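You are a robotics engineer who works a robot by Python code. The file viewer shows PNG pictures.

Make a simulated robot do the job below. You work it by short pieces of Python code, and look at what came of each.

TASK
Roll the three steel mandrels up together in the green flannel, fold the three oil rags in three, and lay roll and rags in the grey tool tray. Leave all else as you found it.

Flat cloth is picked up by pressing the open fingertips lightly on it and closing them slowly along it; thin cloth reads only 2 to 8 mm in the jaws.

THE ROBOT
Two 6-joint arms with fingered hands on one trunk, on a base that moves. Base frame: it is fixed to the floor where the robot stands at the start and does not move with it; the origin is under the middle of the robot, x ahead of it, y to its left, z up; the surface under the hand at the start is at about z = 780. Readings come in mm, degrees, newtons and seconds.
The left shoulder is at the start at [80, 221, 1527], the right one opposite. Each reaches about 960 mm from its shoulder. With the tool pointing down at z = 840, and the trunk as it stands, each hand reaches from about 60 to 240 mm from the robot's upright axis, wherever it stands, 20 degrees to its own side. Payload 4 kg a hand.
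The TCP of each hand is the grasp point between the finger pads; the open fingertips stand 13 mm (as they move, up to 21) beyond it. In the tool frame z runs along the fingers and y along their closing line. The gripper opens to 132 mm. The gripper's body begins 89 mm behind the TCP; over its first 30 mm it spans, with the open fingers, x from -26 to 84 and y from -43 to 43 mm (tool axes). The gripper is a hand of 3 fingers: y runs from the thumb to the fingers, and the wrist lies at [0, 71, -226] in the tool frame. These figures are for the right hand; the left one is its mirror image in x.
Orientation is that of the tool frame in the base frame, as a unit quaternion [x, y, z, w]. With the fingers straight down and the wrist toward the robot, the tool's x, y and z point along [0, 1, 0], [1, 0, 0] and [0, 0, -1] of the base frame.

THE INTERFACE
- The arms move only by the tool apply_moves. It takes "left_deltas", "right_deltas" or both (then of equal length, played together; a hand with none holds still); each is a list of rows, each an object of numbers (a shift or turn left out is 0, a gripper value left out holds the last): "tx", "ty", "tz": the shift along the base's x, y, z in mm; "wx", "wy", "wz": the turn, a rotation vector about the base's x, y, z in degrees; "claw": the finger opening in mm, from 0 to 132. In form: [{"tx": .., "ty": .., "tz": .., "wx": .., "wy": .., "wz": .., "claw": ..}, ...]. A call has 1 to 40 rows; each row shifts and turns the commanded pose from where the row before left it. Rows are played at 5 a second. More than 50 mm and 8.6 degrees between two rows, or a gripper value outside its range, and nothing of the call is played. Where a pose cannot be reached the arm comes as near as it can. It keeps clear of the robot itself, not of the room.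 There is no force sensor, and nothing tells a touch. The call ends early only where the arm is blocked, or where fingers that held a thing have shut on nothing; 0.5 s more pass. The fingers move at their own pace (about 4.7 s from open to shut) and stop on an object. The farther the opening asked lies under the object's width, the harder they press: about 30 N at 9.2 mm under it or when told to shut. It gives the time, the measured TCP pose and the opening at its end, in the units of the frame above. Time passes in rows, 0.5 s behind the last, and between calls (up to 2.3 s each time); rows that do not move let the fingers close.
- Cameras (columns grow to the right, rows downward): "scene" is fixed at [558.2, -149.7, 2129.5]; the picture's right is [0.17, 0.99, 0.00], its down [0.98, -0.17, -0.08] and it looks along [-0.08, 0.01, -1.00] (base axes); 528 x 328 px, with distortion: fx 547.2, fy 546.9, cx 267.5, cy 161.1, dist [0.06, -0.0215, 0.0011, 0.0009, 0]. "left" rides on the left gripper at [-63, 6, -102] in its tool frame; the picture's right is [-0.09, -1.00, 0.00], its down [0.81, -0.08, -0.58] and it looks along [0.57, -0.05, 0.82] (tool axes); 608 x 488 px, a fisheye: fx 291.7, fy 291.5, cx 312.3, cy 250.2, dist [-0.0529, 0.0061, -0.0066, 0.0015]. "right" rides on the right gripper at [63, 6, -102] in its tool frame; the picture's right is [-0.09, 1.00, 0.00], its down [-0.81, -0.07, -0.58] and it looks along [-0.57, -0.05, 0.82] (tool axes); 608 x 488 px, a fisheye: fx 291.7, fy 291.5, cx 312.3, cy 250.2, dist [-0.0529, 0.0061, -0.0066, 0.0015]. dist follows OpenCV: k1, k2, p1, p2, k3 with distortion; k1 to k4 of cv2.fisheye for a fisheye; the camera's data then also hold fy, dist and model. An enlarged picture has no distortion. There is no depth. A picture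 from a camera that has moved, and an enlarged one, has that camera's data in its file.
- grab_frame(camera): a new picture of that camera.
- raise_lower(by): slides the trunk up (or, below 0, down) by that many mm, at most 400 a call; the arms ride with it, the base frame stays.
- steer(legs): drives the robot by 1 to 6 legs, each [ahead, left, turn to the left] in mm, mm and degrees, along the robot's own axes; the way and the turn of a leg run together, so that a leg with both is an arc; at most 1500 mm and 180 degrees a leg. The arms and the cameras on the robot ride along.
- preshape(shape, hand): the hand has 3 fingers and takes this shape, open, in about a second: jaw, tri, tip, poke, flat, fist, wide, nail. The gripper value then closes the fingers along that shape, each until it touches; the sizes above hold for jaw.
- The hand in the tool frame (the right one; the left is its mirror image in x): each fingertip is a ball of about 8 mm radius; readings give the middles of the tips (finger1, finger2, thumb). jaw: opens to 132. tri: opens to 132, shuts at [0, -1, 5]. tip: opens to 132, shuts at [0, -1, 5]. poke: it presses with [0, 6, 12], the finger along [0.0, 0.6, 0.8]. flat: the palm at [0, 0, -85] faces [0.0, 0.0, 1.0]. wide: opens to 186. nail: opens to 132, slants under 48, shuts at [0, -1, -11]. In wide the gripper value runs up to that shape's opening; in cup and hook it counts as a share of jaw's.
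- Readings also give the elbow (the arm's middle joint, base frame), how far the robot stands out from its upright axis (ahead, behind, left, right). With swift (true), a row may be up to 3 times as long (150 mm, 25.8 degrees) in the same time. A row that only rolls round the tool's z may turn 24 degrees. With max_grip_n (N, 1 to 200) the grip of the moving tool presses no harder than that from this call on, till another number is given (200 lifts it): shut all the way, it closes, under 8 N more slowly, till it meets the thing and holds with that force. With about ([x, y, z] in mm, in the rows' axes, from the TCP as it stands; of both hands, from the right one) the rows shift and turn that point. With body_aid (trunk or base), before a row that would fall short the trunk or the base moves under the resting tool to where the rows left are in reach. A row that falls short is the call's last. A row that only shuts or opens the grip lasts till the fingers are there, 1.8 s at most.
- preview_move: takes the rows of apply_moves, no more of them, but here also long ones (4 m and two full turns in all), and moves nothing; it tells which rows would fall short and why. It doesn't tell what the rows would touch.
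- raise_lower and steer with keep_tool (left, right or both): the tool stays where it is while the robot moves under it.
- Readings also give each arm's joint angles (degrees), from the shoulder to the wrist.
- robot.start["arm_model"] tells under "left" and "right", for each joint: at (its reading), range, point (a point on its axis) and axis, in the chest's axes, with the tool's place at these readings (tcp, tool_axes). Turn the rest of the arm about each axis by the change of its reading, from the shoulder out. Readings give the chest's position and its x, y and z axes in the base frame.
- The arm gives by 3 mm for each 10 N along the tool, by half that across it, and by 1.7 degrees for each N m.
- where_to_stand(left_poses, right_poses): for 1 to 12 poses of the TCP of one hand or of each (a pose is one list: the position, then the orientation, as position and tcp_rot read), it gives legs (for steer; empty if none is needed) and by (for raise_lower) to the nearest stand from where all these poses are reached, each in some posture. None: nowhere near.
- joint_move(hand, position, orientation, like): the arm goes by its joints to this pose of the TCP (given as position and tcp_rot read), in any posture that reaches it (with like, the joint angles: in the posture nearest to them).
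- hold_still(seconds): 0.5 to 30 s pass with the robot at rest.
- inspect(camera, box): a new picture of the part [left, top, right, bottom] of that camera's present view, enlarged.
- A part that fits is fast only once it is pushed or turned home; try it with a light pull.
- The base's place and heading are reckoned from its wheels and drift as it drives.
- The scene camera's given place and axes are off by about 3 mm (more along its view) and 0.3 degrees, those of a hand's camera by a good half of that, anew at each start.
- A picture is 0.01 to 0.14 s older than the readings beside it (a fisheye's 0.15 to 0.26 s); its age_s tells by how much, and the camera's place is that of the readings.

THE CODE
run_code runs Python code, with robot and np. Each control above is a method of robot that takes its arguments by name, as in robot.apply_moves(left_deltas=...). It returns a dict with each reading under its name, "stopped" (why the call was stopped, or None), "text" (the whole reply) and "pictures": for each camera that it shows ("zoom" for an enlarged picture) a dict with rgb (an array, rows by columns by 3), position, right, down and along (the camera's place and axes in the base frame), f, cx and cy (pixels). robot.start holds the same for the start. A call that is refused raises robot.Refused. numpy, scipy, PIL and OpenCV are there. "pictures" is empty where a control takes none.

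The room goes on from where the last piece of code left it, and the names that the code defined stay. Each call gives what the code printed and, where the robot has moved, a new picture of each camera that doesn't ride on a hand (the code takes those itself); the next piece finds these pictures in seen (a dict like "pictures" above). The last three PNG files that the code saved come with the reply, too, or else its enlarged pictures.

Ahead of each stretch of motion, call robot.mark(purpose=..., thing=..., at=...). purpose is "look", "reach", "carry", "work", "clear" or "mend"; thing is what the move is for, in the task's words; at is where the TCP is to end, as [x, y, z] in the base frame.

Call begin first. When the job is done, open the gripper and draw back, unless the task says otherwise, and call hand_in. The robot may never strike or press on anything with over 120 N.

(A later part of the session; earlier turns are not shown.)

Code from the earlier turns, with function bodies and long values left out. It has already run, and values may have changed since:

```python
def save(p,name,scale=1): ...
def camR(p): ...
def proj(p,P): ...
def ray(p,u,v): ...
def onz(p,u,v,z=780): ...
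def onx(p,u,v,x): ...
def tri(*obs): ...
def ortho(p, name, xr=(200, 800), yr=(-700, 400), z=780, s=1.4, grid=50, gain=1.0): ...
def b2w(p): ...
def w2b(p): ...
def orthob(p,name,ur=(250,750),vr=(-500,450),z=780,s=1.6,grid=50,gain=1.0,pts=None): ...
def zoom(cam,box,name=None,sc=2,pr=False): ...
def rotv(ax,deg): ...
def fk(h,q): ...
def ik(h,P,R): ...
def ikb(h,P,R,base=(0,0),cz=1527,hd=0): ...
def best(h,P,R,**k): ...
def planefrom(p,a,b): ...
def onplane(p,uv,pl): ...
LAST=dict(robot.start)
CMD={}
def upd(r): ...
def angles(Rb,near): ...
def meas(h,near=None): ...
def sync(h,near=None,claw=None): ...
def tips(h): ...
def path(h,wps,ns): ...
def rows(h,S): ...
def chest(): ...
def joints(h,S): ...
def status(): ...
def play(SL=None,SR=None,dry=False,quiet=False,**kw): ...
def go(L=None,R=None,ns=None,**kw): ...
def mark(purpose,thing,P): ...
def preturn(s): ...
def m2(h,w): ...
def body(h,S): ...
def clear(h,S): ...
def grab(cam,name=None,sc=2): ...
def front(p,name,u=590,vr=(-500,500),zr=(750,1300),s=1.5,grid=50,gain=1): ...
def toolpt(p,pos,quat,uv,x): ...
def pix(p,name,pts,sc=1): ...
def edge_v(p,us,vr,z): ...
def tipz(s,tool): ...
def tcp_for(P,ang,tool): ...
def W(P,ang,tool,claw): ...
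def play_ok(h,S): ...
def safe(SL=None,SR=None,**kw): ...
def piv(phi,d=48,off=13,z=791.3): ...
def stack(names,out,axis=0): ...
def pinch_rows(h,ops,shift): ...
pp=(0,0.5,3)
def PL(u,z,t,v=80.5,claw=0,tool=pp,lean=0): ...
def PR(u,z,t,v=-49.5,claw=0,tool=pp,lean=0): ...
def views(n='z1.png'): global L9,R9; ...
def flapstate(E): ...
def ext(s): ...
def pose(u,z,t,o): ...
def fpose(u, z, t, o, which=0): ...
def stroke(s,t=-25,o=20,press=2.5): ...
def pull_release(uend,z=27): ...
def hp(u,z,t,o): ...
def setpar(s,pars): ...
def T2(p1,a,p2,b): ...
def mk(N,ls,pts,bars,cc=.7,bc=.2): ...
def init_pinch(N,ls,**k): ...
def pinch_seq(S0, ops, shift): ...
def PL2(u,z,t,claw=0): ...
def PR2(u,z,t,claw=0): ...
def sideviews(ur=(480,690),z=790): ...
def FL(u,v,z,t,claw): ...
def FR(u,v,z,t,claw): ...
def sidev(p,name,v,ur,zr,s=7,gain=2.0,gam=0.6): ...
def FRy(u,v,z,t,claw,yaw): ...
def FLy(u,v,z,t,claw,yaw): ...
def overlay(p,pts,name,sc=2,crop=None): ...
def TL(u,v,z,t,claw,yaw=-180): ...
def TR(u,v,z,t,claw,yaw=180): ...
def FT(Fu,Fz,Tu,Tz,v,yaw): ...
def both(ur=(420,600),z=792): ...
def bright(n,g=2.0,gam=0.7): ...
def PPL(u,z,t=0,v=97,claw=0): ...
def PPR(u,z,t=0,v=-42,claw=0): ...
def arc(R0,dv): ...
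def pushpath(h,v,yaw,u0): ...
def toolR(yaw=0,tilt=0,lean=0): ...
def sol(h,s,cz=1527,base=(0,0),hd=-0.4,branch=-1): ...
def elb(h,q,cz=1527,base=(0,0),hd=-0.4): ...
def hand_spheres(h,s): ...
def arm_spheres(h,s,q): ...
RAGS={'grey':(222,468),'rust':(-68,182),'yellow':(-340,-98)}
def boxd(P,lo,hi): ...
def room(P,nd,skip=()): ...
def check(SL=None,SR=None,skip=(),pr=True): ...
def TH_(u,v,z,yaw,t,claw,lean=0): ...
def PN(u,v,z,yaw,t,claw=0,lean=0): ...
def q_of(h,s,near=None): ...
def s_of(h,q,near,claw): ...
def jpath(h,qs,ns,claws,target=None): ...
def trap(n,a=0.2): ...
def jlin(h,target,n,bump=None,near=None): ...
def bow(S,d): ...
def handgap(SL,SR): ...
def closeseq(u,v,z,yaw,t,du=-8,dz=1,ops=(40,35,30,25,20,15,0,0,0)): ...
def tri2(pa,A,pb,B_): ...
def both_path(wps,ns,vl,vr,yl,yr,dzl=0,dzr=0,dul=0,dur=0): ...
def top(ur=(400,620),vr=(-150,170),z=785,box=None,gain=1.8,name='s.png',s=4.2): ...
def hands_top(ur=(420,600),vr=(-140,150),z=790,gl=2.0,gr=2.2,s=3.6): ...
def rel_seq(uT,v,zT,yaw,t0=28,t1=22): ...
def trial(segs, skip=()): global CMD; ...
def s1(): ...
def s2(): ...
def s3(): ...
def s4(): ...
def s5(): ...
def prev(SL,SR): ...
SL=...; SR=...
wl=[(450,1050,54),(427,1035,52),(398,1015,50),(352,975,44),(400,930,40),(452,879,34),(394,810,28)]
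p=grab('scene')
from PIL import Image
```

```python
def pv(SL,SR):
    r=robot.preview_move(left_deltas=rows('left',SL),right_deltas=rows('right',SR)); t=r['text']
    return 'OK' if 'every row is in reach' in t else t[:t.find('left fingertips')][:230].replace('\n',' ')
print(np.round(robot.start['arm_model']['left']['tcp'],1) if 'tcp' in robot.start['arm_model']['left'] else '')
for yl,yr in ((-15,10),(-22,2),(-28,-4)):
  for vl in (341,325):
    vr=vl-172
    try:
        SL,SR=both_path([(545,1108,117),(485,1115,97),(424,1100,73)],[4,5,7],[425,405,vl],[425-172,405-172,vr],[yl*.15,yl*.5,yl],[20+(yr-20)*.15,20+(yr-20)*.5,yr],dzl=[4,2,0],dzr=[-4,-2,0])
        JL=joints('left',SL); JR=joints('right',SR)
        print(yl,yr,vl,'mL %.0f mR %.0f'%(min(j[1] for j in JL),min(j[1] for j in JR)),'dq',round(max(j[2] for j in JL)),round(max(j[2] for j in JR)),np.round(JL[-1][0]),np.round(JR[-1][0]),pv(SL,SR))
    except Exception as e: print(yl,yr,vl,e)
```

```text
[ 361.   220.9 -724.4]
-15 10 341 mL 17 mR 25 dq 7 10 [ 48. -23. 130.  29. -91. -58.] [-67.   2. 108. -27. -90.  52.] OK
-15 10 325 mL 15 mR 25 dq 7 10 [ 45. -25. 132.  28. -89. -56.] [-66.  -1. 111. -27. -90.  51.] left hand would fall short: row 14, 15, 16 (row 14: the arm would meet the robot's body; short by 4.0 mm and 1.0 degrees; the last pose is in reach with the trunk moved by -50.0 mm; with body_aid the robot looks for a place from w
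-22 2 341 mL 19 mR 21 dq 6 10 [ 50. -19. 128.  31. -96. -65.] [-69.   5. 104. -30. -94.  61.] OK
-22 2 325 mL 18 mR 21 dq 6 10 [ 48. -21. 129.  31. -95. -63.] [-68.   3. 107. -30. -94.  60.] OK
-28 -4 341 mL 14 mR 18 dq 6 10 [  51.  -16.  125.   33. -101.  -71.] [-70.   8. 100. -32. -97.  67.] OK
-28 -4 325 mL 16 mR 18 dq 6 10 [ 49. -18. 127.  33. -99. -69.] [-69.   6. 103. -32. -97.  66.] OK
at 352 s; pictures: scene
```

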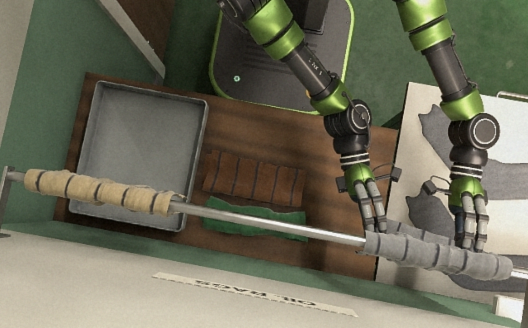

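```python
def laywps(u0):
    return [(u0-2,1047,54),(u0-25,1035,52),(u0-54,1015,50),(u0-108,972,45),(u0-1,879,34),(u0-9,862,33),(u0-42,826,30),(u0-60,810,28)]
def lay_states(u0,vl,vr,yl,yr):
    return np.array([PN(u,vl,z,yl,t) for u,z,t in laywps(u0)]),np.array([PN(u,vr,z,yr,t) for u,z,t in laywps(u0)])
for u0 in (462,500,562):
  for yl,yr in ((-15,10),(-22,2),(-28,-4)):
    vl=338; vr=vl-172
    SL,SR=both_path([(545,1108,117),(485,1115,97),(424,1100,73)],[2,3,3],[425,405,vl],[425-172,405-172,vr],[yl*.15,yl*.5,yl],[20+(yr-20)*.15,20+(yr-20)*.5,yr],dzl=[4,2,0],dzr=[-4,-2,0])
    A,Bq=lay_states(u0,vl,vr,yl,yr)
    SL=np.vstack([SL,A]); SR=np.vstack([SR,Bq])
    JL=joints('left',SL); JR=joints('right',SR)
    print(u0,yl,yr,'mL %.0f mR %.0f'%(min(j[1] for j in JL),min(j[1] for j in JR)),np.round(JL[-5][0]),np.round(JR[-5][0]),min(handgap(SL,SR)),pv(SL,SR))
Zs=top((330,680),(60,480),z=782,gain=1.3,s=2.4)
```

```text
462 -15 10 mL 14 mR 15 [ 41. -25. 123.   4. -96. -56.] [-66.   3.  98.  -4. -98.  55.] 16 left hand would fall short: row 12 (row 12: the arm would meet the robot's body; short by 16.0 mm and 1.0 degrees; another posture of the arm reaches the last pose; with body_aid the robot looks for a place from which the rows are
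462 -22 2 mL 12 mR 14 [ 43. -23. 122.   5. -97. -64.] [-67.   5.  96.  -5. -98.  64.] 19 OK
462 -28 -4 mL 11 mR 14 [ 44. -21. 121.   5. -98. -71.] [-68.   7.  94.  -5. -99.  71.] 25 OK
500 -15 10 mL 14 mR 17 [ 35. -20. 120.   4. -97. -50.] [-61.   6.  95.  -4. -97.  50.] 16 OK
500 -22 2 mL 12 mR 16 [ 37. -18. 119.   4. -98. -58.] [-62.   8.  93.  -4. -98.  60.] 19 OK
500 -28 -4 mL 11 mR 15 [ 38. -17. 118.   5. -99. -65.] [-63.   9.  90.  -5. -98.  66.] 25 OK
562 -15 10 mL 15 mR 18 [ 29. -12. 113.   3. -98. -43.] [-54.  11.  88.  -3. -96.  44.] 16 OK
Traceback (most recent call last):
  File "code182", line 12, in <module>
    print(u0,yl,yr,'mL %.0f mR %.0f'%(min(j[1] for j in JL),min(j[1] for j in JR)),np.round(JL[-5][0]),np.round(JR[-5][0]),min(handgap(SL,SR)),pv(SL,SR))
                                                                                                                               ~~~~~~~^^^^^^^
  File "code158", line 6, in handgap
    A=arm_spheres('left',a,ja[0])[0]; B_=arm_spheres('right',b,jb[0])[0]
                                         ~~~~~~~~~~~^^^^^^^^^^^^^^^^^
  File "code156", line 14, in arm_spheres
    C,Rc=chest(); pts=fk(h,q)[2]; E=w2b(C+Rc@pts[2]); Wc=w2b(C+Rc@pts[4])
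                      ~~^^^^^
  File "code6", line 10, in fk
    Ri=rotv(m['axis'][i],q[k]-m['at'][i]); ti=p-Ri@p
                         ~^^^
TypeError: 'NoneType' object is not subscriptable
at 352 s; pictures: scene
```

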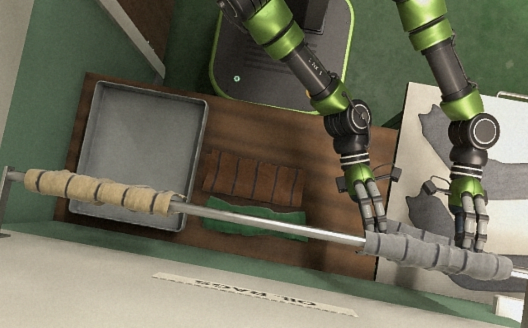

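```python
Zs=top((320,680),(60,480),z=782,gain=1.3,s=2.4)
yl,yr=-22,2; vl=345; vr=vl-172
SL,SR=both_path([(545,1108,117),(485,1115,97),(424,1100,73)],[4,5,7],[425,405,vl],[425-172,405-172,vr],[yl*.15,yl*.5,yl],[20+(yr-20)*.15,20+(yr-20)*.5,yr],dzl=[4,2,0],dzr=[-4,-2,0])
check(SL,SR,skip=('grey',)); print(handgap(SL,SR)); print(pv(SL,SR))
def pinchpt(s): return s[:3]+toolR(*s[3:6])@np.array(pp)
print(pp, pinchpt(CMD['left']),pinchpt(CMD['right']))
print([round(float(np.linalg.norm(pinchpt(a)-pinchpt(b)))) for a,b in zip(SL,SR)])
```

```text
left end q [51, -18, 127, 32, -97, -66]
right end q [-69, 6, 103, -30, -94, 61]
left {'margin': (18, 15), '|q5|': (38, 0), '-dq': (-6, 5), 'minu': (177, 12)}
right {'margin': (21, 15), '|q5|': (38, 1), '-dq': (-10, 2), 'minu': (164, 15)}
hands (30, 0)
[30, 31, 31, 32, 33, 34, 35, 36, 37, 38, 39, 39, 40, 40, 41, 41]
OK
(0, 0.5, 3) [ 578.29793072  428.         1112.2562481 ] [ 583.76242233  256.36573716 1100.2562481 ]
[172, 172, 172, 172, 172, 172, 172, 172, 172, 172, 172, 172, 172, 172, 172, 172]
at 352 s; pictures: scene, s.png
```

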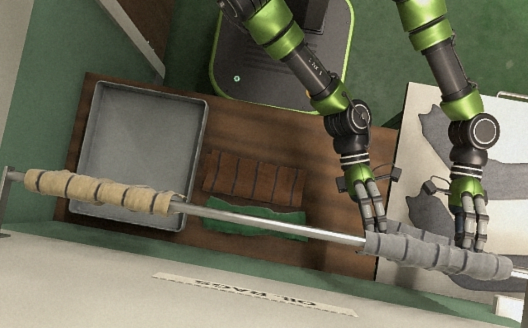

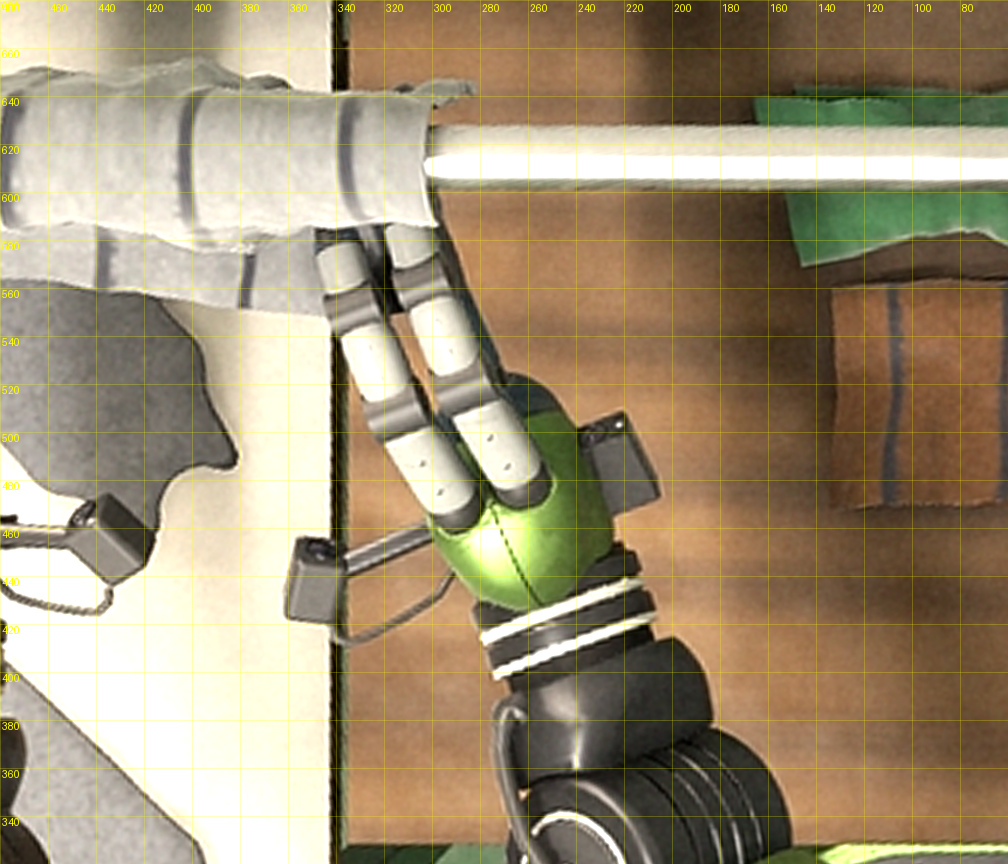

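```python
yl,yr=-22,2; vl=341; vr=vl-172
SL,SR=both_path([(545,1108,117),(485,1115,97),(424,1100,73)],[4,5,7],[425,405,vl],[425-172,405-172,vr],[yl*.15,yl*.5,yl],[20+(yr-20)*.15,20+(yr-20)*.5,yr],dzl=[4,2,0],dzr=[-4,-2,0])
assert pv(SL,SR)=='OK'
mark('carry','grey oil rag',SL[-1])
r=safe(SL,SR)
pl=grab('left'); pr=grab('right')
Image.fromarray(np.hstack([pl['rgb'],pr['rgb']])).save('h.png')
Zs=top((320,680),(60,480),z=782,gain=1.3,s=2.0)
```

```text
left cmd [421.2, 342.1, 1100.4, -22.0, 73.0, 0.0, 0.0] 
    meas [422.7, 342.1, 1098.7, -21.9, 73.2, -0.0, 0.0] q [50.4, -19.0, 0.0, 127.4, 31.6, -96.0, -65.2] 
    tips [[424.0, 328.5, 1099.9], [433.5, 350.4, 1101.1], [424.1, 341.2, 1092.2]]
right cmd [421.0, 168.9, 1100.4, 2.0, 73.0, 0.0, 0.0] 
    meas [420.2, 169.7, 1098.5, 2.1, 72.9, -0.0, 5.4] q [-69.4, 5.4, 0.0, 103.5, -30.2, -94.2, 61.0] 
    tips [[424.3, 181.7, 1103.6], [425.0, 157.7, 1103.5], [419.2, 170.0, 1094.2]]
t 355.6 chest [1.9, 0.9, 1527.2] base [-2.6, -0.8, -20.8] stopped None
at 357 s; pictures: scene, h.png, s.png
```

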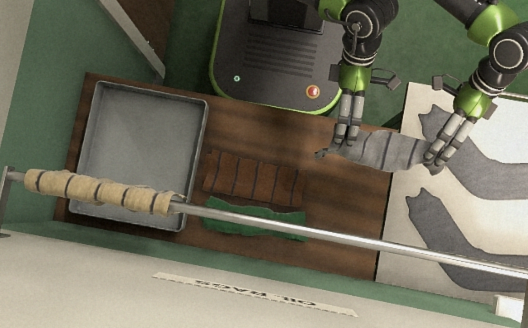

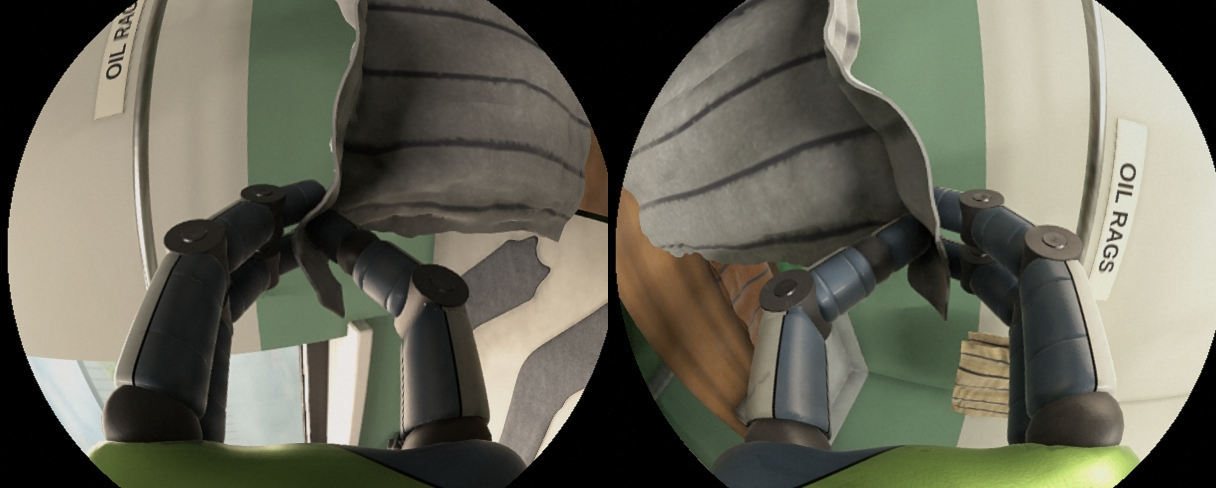

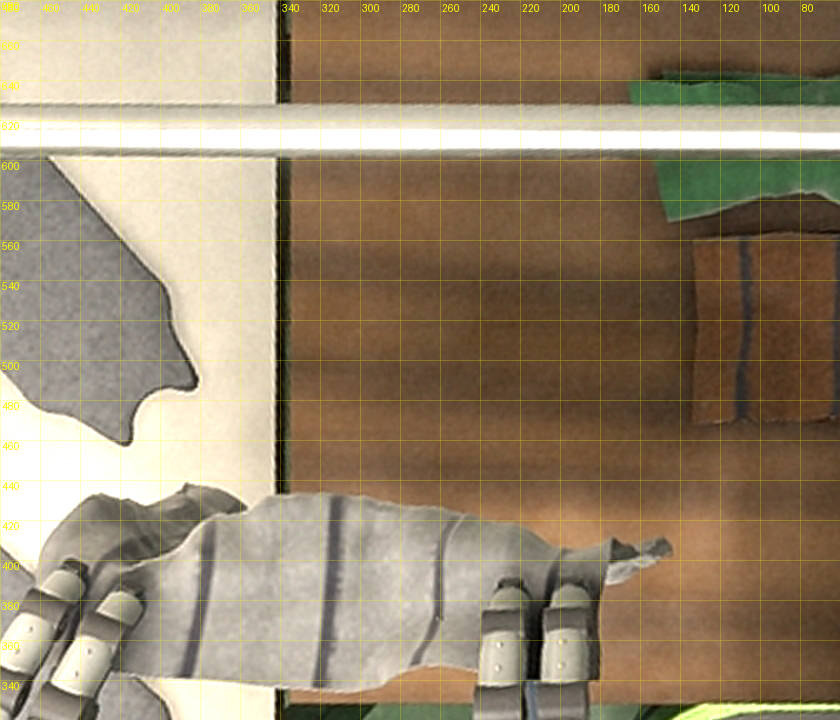

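```python
del RAGS['grey']
pl=grab('left'); pr=grab('right')
a=Image.fromarray(pl['rgb']).crop((330,0,608,300)).resize((834,900),Image.LANCZOS); b=Image.fromarray(pr['rgb']).crop((0,0,278,300)).resize((834,900),Image.LANCZOS)
im=np.hstack([np.array(a),np.array(b)]).astype(float); Image.fromarray(np.clip(im*1.6,0,255).astype('uint8')).save('h.png')
```

```text
at 360 s; pictures: h.png
```

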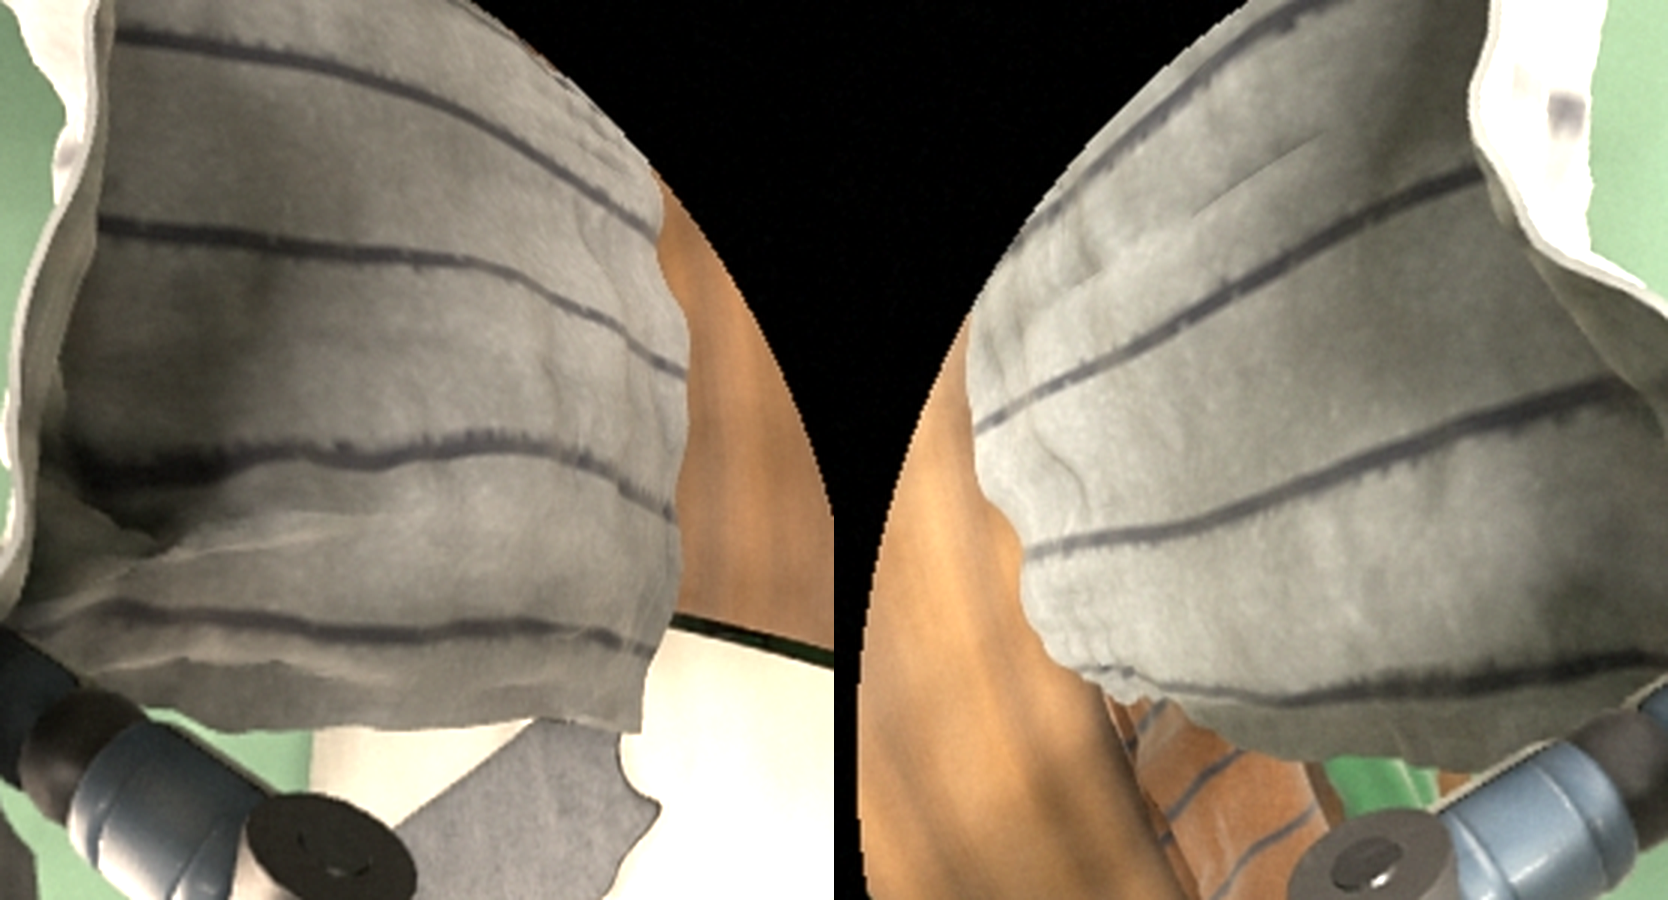

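```python
def trix(pa,a,pb,b):
    A=w2b(np.array(pa['position'])+100*ray(pa,*a)); Bb=w2b(np.array(pb['position'])+100*ray(pb,*b))
    return tri2(pa,A,pb,Bb)
Lp=lambda x,y:(330+x/3-.33,y/3-.33); Rp=lambda x,y:((x-834)/3-.33,y/3-.33)
print(trix(pl,Lp(686,380),pr,Rp(975,432)))
print(trix(pl,Lp(655,240),pr,Rp(1027,553)))
def hit(p,px,ax,val):
    o=w2b(p['position']); d=w2b(ray(p,*px)); return np.round(o+d*(val-o[ax])/d[ax],1)
for z in (835,845,855): print(z,hit(pl,Lp(641,733),2,z),hit(pl,Lp(655,655),2,z),hit(pl,Lp(678,520),2,z),hit(pr,Rp(1075,665),2,z),hit(pr,Rp(1125,702),2,z))
```

```text
(array([430.4, 248.1, 832. ]), array([1.1, 1.1]))
(array([430.9, 199.9, 846.4]), array([1.6, 1.6]))
835 [448.8 375.  835. ] [446.1 346.6 835. ] [437.8 298.5 835. ] [441.  153.1 835. ] [455.6 129.2 835. ]
845 [444.2 373.1 845. ] [441.6 345.7 845. ] [433.6 299.3 845. ] [437.  155.7 845. ] [451.1 132.5 845. ]
855 [439.5 371.3 855. ] [437.  344.8 855. ] [429.3 300.  855. ] [433.  158.2 855. ] [446.7 135.9 855. ]
at 360 s; pictures: none, as the robot has not moved
```

```python
u0=468; vl=341; vr=169
SL,SR=both_path([(u0-8,1062,60),(u0-2,1043,54),(u0-25,1031,52),(u0-54,1011,50),(u0-106,970,45)],[4,2,2,2,4],vl,vr,yl,yr)
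check(SL,SR); print(pv(SL,SR))
assert pv(SL,SR)=='OK'
mark('work','fold grey oil rag in three',SL[-1])
r=safe(SL,SR)
pl=grab('left'); pr=grab('right')
Image.fromarray(np.clip(np.hstack([pl['rgb'],pr['rgb']])*1.4,0,255).astype('uint8')).save('h.png')
Zs=top((320,560),(80,440),z=784,gain=1.3,s=2.6)
```

```text
left end q [42, -22, 121, 4, -97, -63]
right end q [-66, 6, 94, -4, -98, 63]
left {'margin': (13, 7), '-dq': (-5, 2), 'minu': (186, 0)}
right {'margin': (15, 7), '-dq': (-4, 2), 'minu': (172, 0)}
hands (29, 13)
OK
left cmd [359.7, 341.9, 971.8, -22.0, 45.0, 0.0, 0.0] 
    meas [360.9, 341.7, 970.2, -22.0, 45.0, 0.1, 0.0] q [42.1, -21.8, 0.0, 120.7, 4.5, -96.6, -63.5] 
    tips [[362.1, 328.2, 968.3], [372.1, 349.9, 969.0], [360.2, 342.2, 964.4]]
right cmd [359.5, 168.9, 971.8, 2.0, 45.0, 0.0, 0.0] 
    meas [359.3, 169.9, 969.2, 1.9, 44.8, 0.0, 5.1] q [-66.4, 6.2, 0.0, 93.6, -4.4, -97.7, 63.7] 
    tips [[365.3, 181.9, 971.6], [365.9, 157.9, 971.6], [356.5, 170.0, 967.2]]
t 365.1 chest [1.8, 0.9, 1527.2] base [-2.6, -0.8, -20.8] stopped None
at 365 s; pictures: scene, h.png, s.png
```

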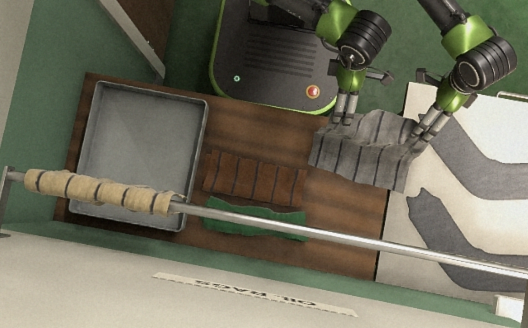

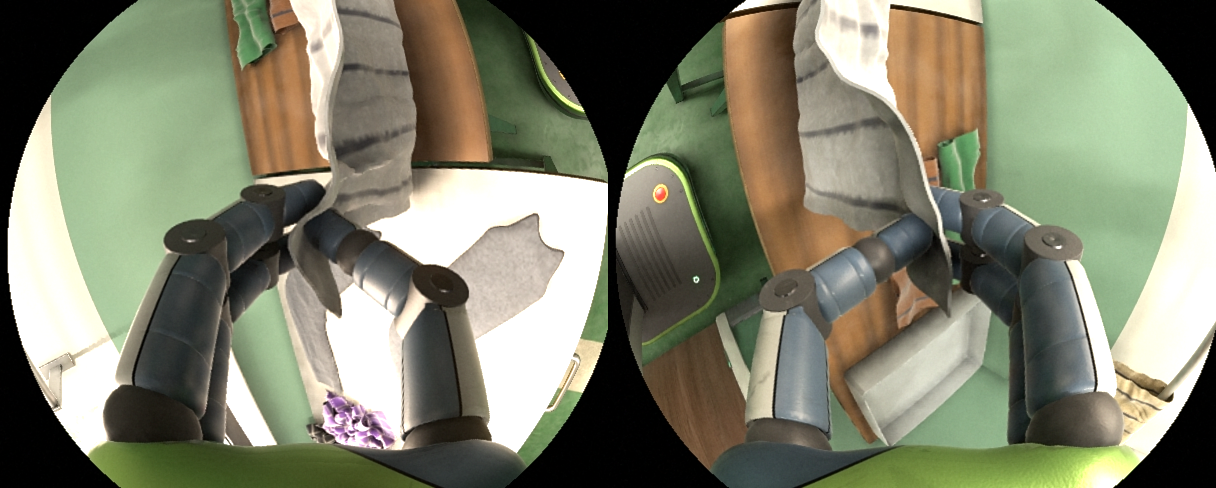

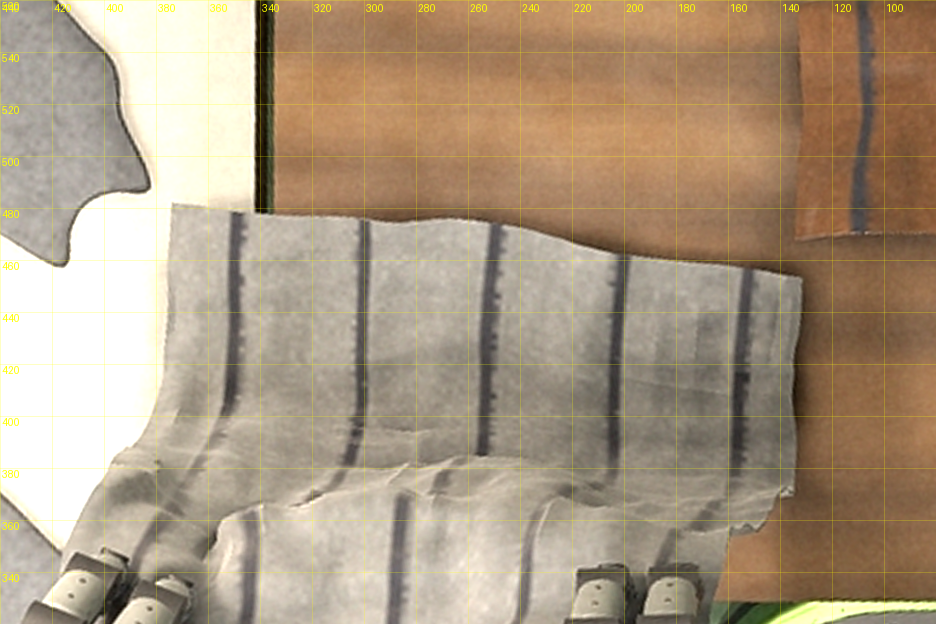

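```python
orthob(pl,'ol.png',ur=(320,500),vr=(120,400),z=790,s=3.0,grid=20,gain=1.5)
orthob(pr,'or.png',ur=(320,500),vr=(120,400),z=790,s=3.0,grid=20,gain=1.7)
stack(['ol.png','or.png'],'o.png',1)
Za=zoom('left',[290,0,450,260],'z1.png',2); Zb=zoom('right',[160,0,340,260],'z2.png',2)
```

```text
at 365 s; pictures: o.png, z1.png, z2.png
```

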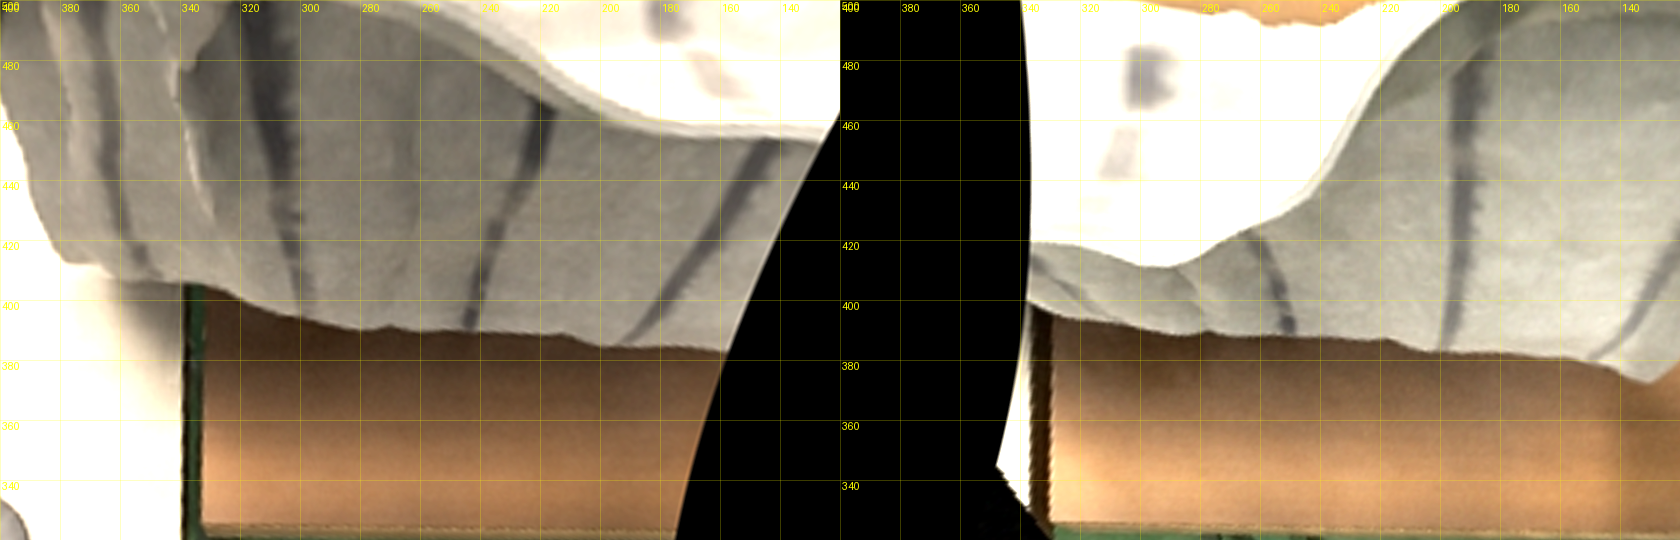

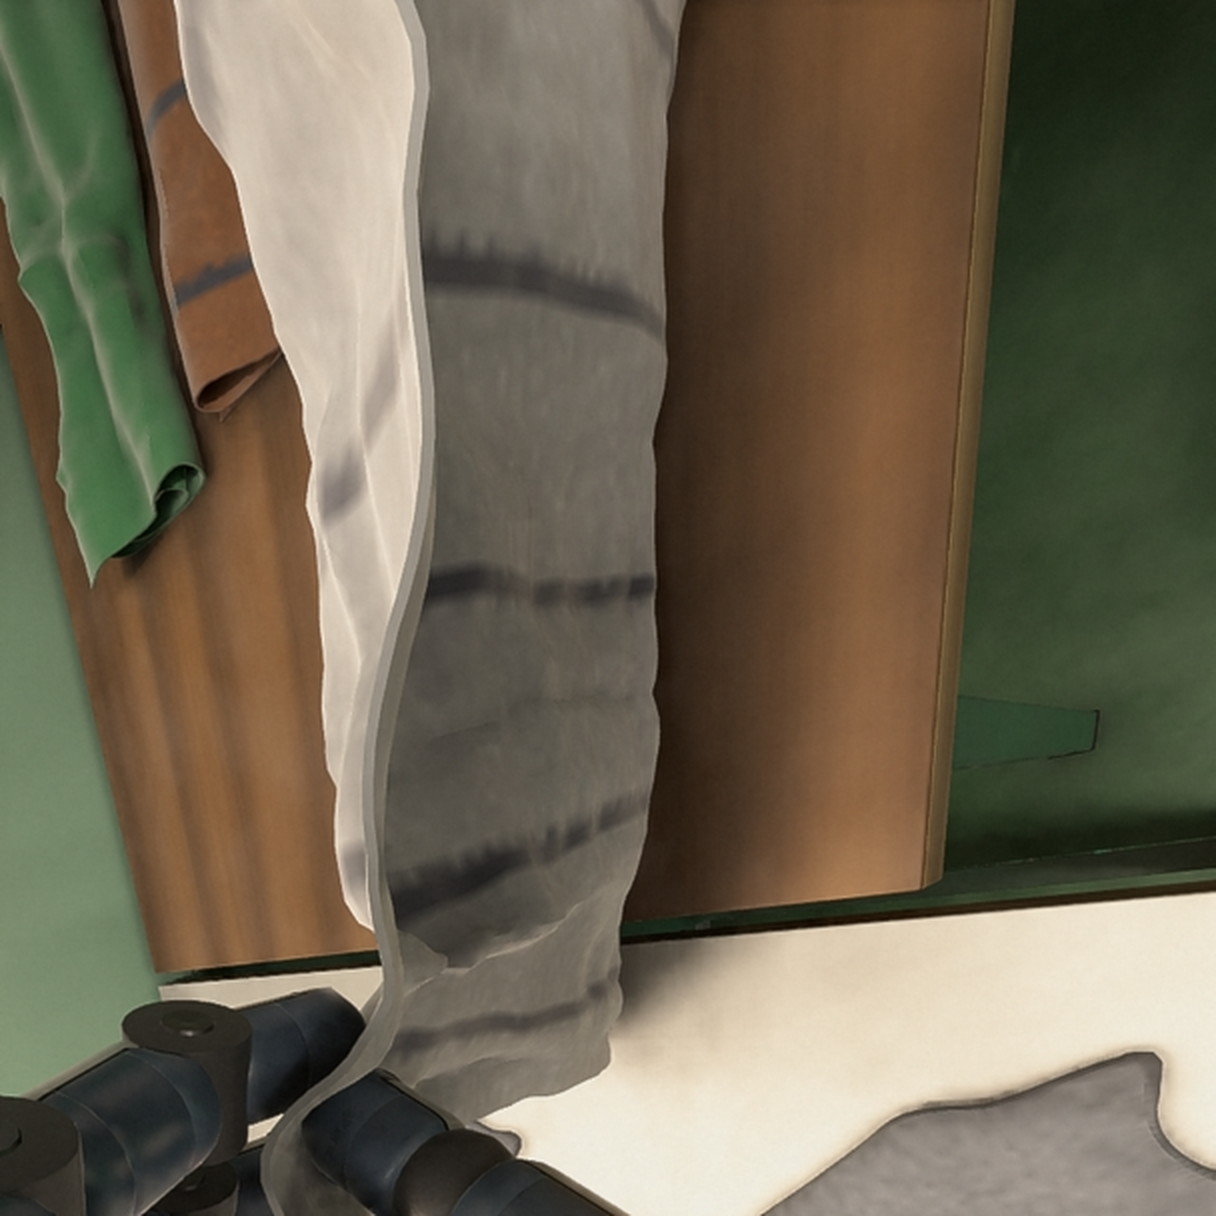

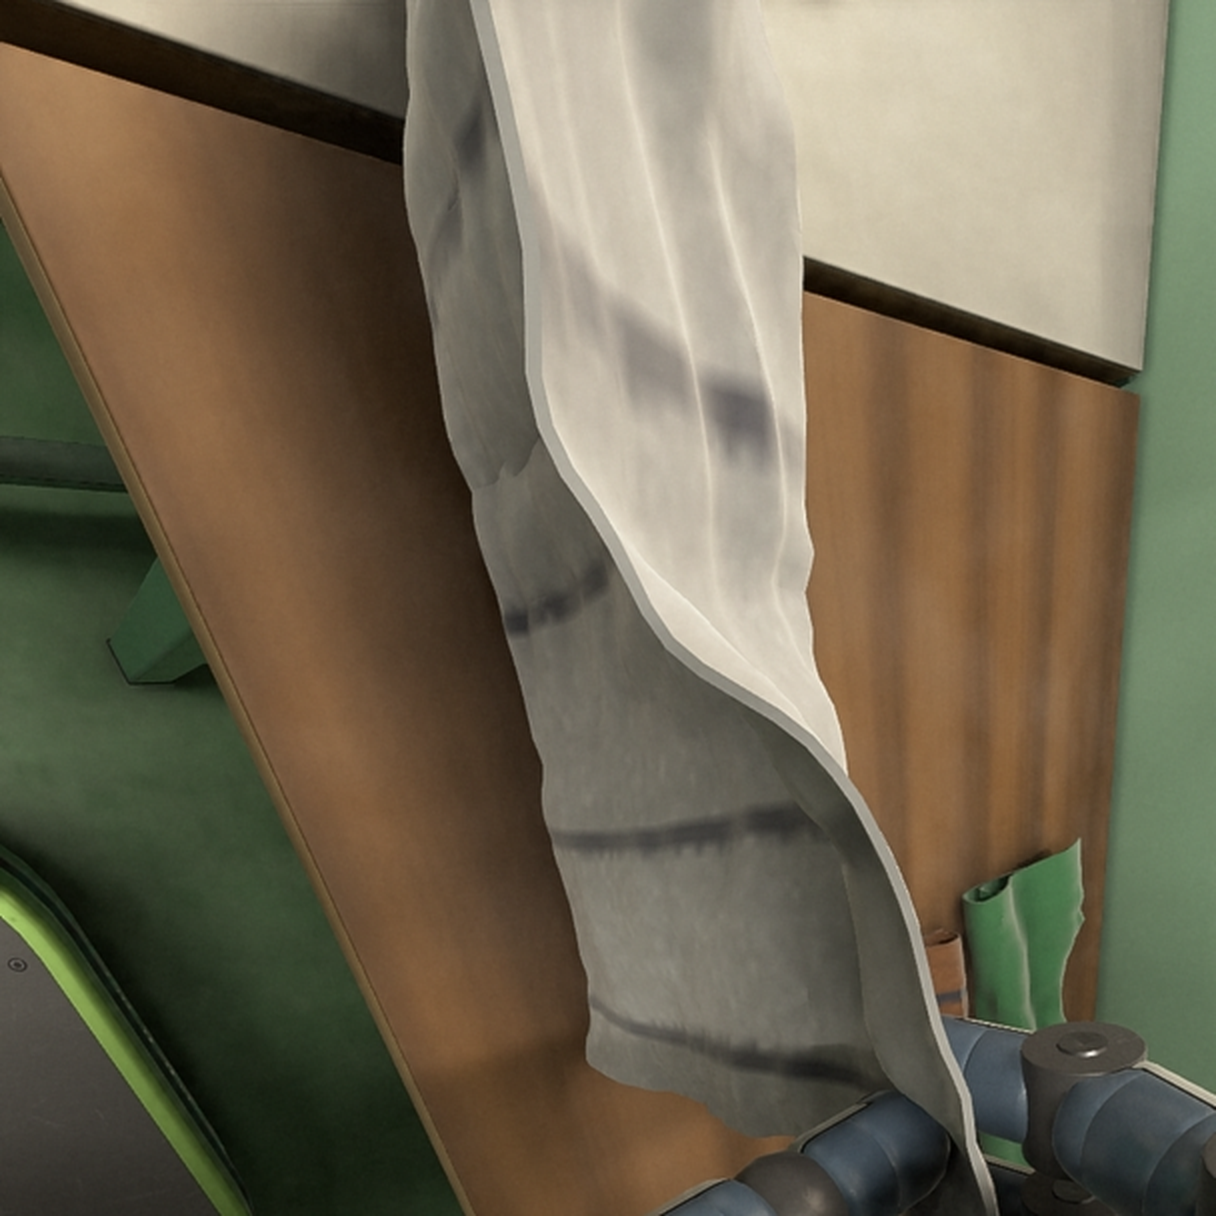

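```python
u0=467; dl=10; dr=-11
SL,SR=both_path([(369,956,43),(u0-1,877,34)],[2,8],vl,vr,yl,yr,dul=[8,dl],dur=[-9,dr])
check(SL,SR); assert pv(SL,SR)=='OK'
mark('work','fold grey oil rag in three',SL[-1])
r=safe(SL,SR)
pl=grab('left'); pr=grab('right')
orthob(pl,'ol.png',ur=(320,520),vr=(200,400),z=788,s=3.6,grid=20,gain=1.5)
orthob(pr,'or.png',ur=(320,520),vr=(100,300),z=788,s=3.6,grid=20,gain=1.7)
stack(['ol.png','or.png'],'o.png',1)
Image.fromarray(np.clip(np.hstack([pl['rgb'],pr['rgb']])*1.4,0,255).astype('uint8')).save('h.png')
Zs=top((320,560),(80,440),z=784,gain=1.3,s=2.6)
```

```text
left end q [24, -3, 91, -4, -93, -46]
right end q [-52, 19, 64, 5, -87, 49]
left {'margin': (18, 0), '-dq': (-4, 6), 'minu': (204, 0)}
right {'margin': (17, 0), '-dq': (-5, 5), 'minu': (190, 0)}
hands (20, 9)
left cmd [474.1, 341.8, 879.2, -22.0, 34.0, 0.0, 0.0] 
    meas [474.9, 340.9, 877.7, -22.0, 34.0, -0.1, 0.0] q [23.7, -2.9, 0.0, 91.6, -4.3, -92.9, -45.8] 
    tips [[475.6, 327.6, 874.7], [485.7, 349.2, 875.1], [473.3, 341.4, 873.2]]
right cmd [452.9, 168.9, 879.2, 2.0, 34.0, 0.0, 0.0] 
    meas [452.2, 169.2, 877.2, 1.8, 33.8, 0.0, 5.1] q [-52.0, 18.8, 0.0, 64.1, 4.7, -86.8, 49.7] 
    tips [[459.0, 181.5, 876.9], [459.1, 157.2, 878.3], [449.1, 169.3, 875.7]]
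t 367.5 chest [3.4, 0.7, 1527.2] base [-2.6, -0.8, -20.8] stopped None
at 368 s; pictures: scene, o.png, h.png, s.png
```

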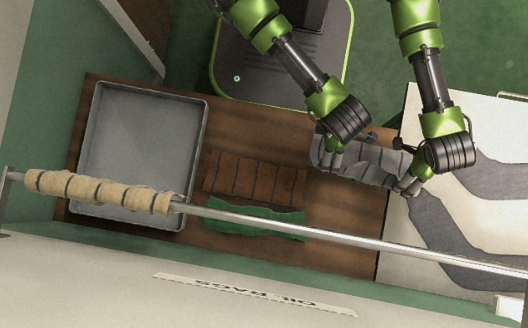

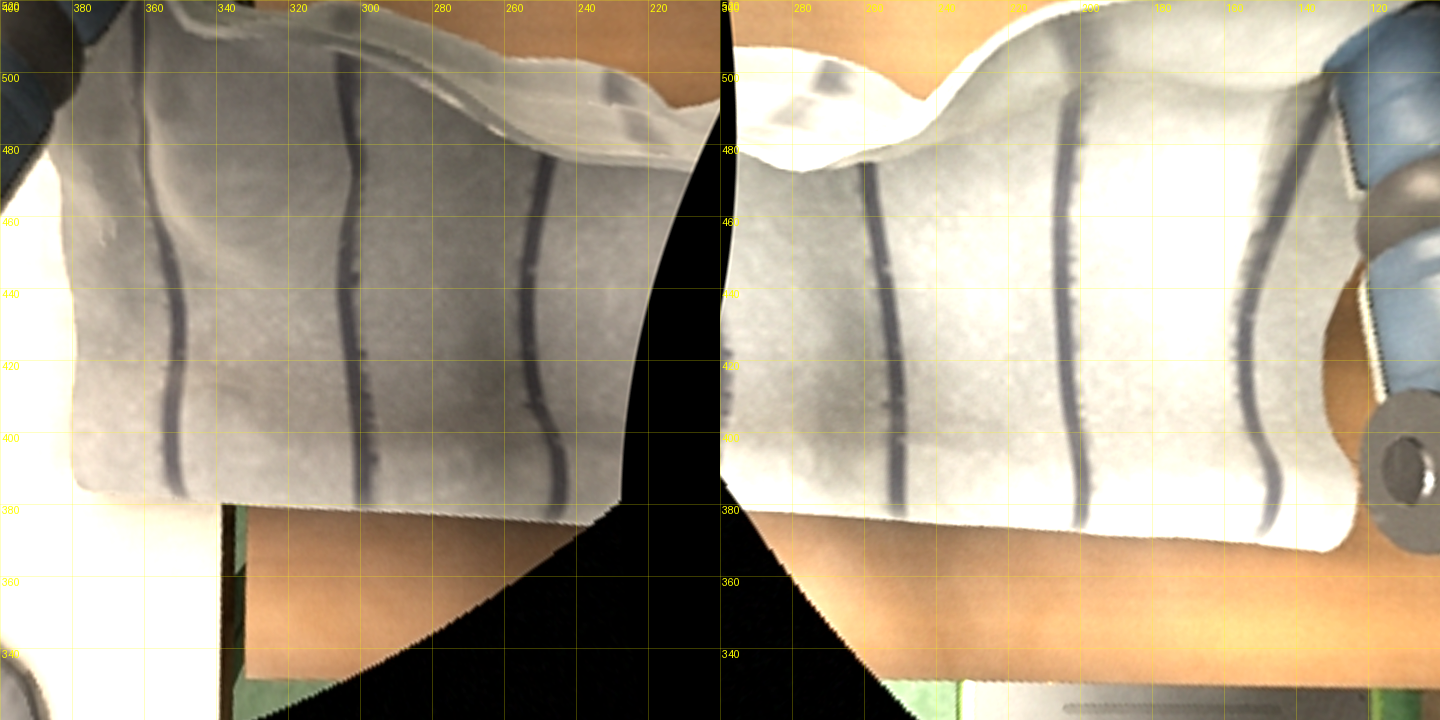

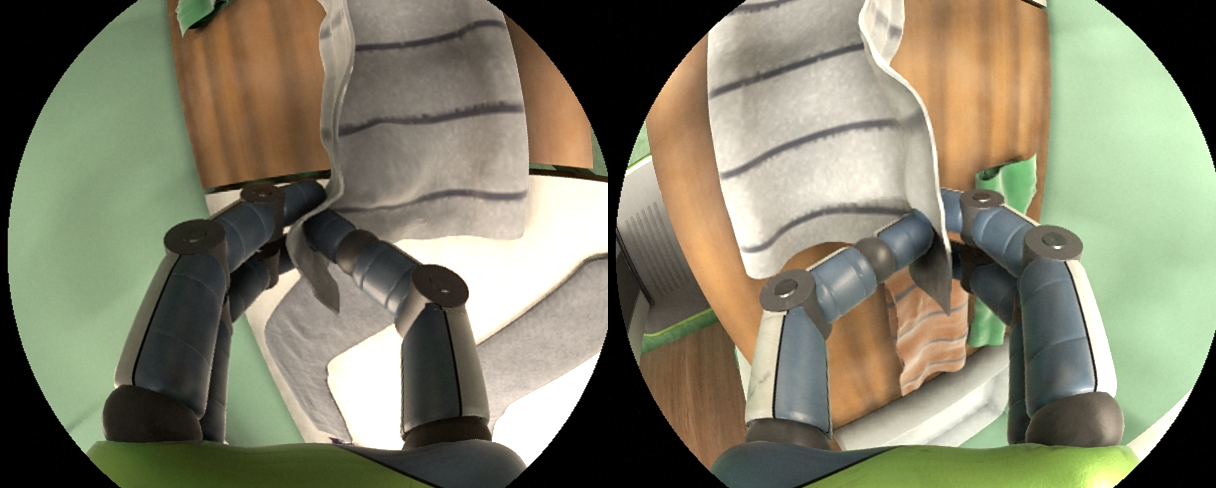

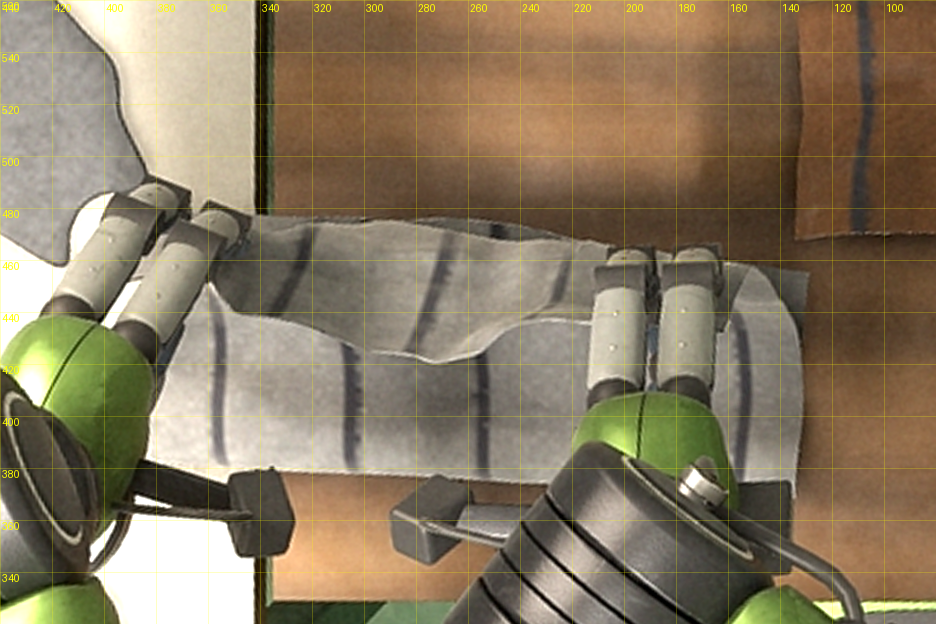

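```python
uL,uR=472,460
SL,SR=both_path([(-9,860,33),(-42,825,30),(-60,810,28)],[2,4,3],vl,vr,yl,yr,dul=uL,dur=uR)
SL=np.vstack([SL,rel_seq(uL-67,vl,808,yl)]); SR=np.vstack([SR,rel_seq(uR-67,vr,808,yr)])
check(SL,SR); print(np.round(SL[-7:])); assert pv(SL,SR)=='OK'
mark('work','fold grey oil rag in three',SL[-1])
r=safe(SL,SR)
pl=grab('left'); pr=grab('right')
Image.fromarray(np.clip(np.hstack([pl['rgb'],pr['rgb']])*1.4,0,255).astype('uint8')).save('h.png')
Zs=top((320,560),(80,440),z=788,gain=1.3,s=2.6)
```

```text
left end q [23, -9, 90, -13, -93, -44]
right end q [-55, 19, 56, 14, -86, 50]
left {'tips': (15, 8), 'margin': (22, 13), '-dq': (-2, 9), 'minu': (299, 13)}
right {'tips': (15, 8), 'margin': (29, 0), '-dq': (-2, 1), 'minu': (285, 13)}
hands (4, 13)
[[413. 342. 815. -22.  28.   0.   0.]
 [410. 342. 812. -22.  28.   0.   0.]
 [411. 337. 818. -22.  27.   0.  12.]
 [406. 336. 819. -22.  26.   0.  17.]
 [398. 335. 820. -22.  24.   0.  22.]
 [390. 334. 820. -22.  23.   0.  27.]
 [383. 334. 820. -22.  22.   0.  27.]]
left cmd [382.5, 333.9, 820.0, -22.0, 22.0, 0.0, 27.0] 
    meas [383.6, 333.8, 818.5, -22.1, 22.2, 0.1, 27.0] q [22.9, -9.3, 0.0, 89.4, -12.5, -92.8, -44.0] 
    tips [[399.1, 315.1, 821.5], [408.5, 335.5, 821.7], [365.5, 341.0, 806.3]]
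right cmd [371.9, 169.7, 820.0, 2.0, 22.0, 0.0, 27.0] 
    meas [371.3, 170.0, 818.1, 2.1, 22.0, 0.0, 27.3] q [-55.2, 18.5, 0.0, 55.8, 14.3, -85.3, 50.4] 
    tips [[393.1, 182.8, 821.4], [394.4, 158.5, 821.6], [351.2, 169.4, 806.1]]
t 371.0 chest [2.7, 0.8, 1527.2] base [-2.6, -0.8, -20.8] stopped None
at 371 s; pictures: scene, h.png, s.png
```

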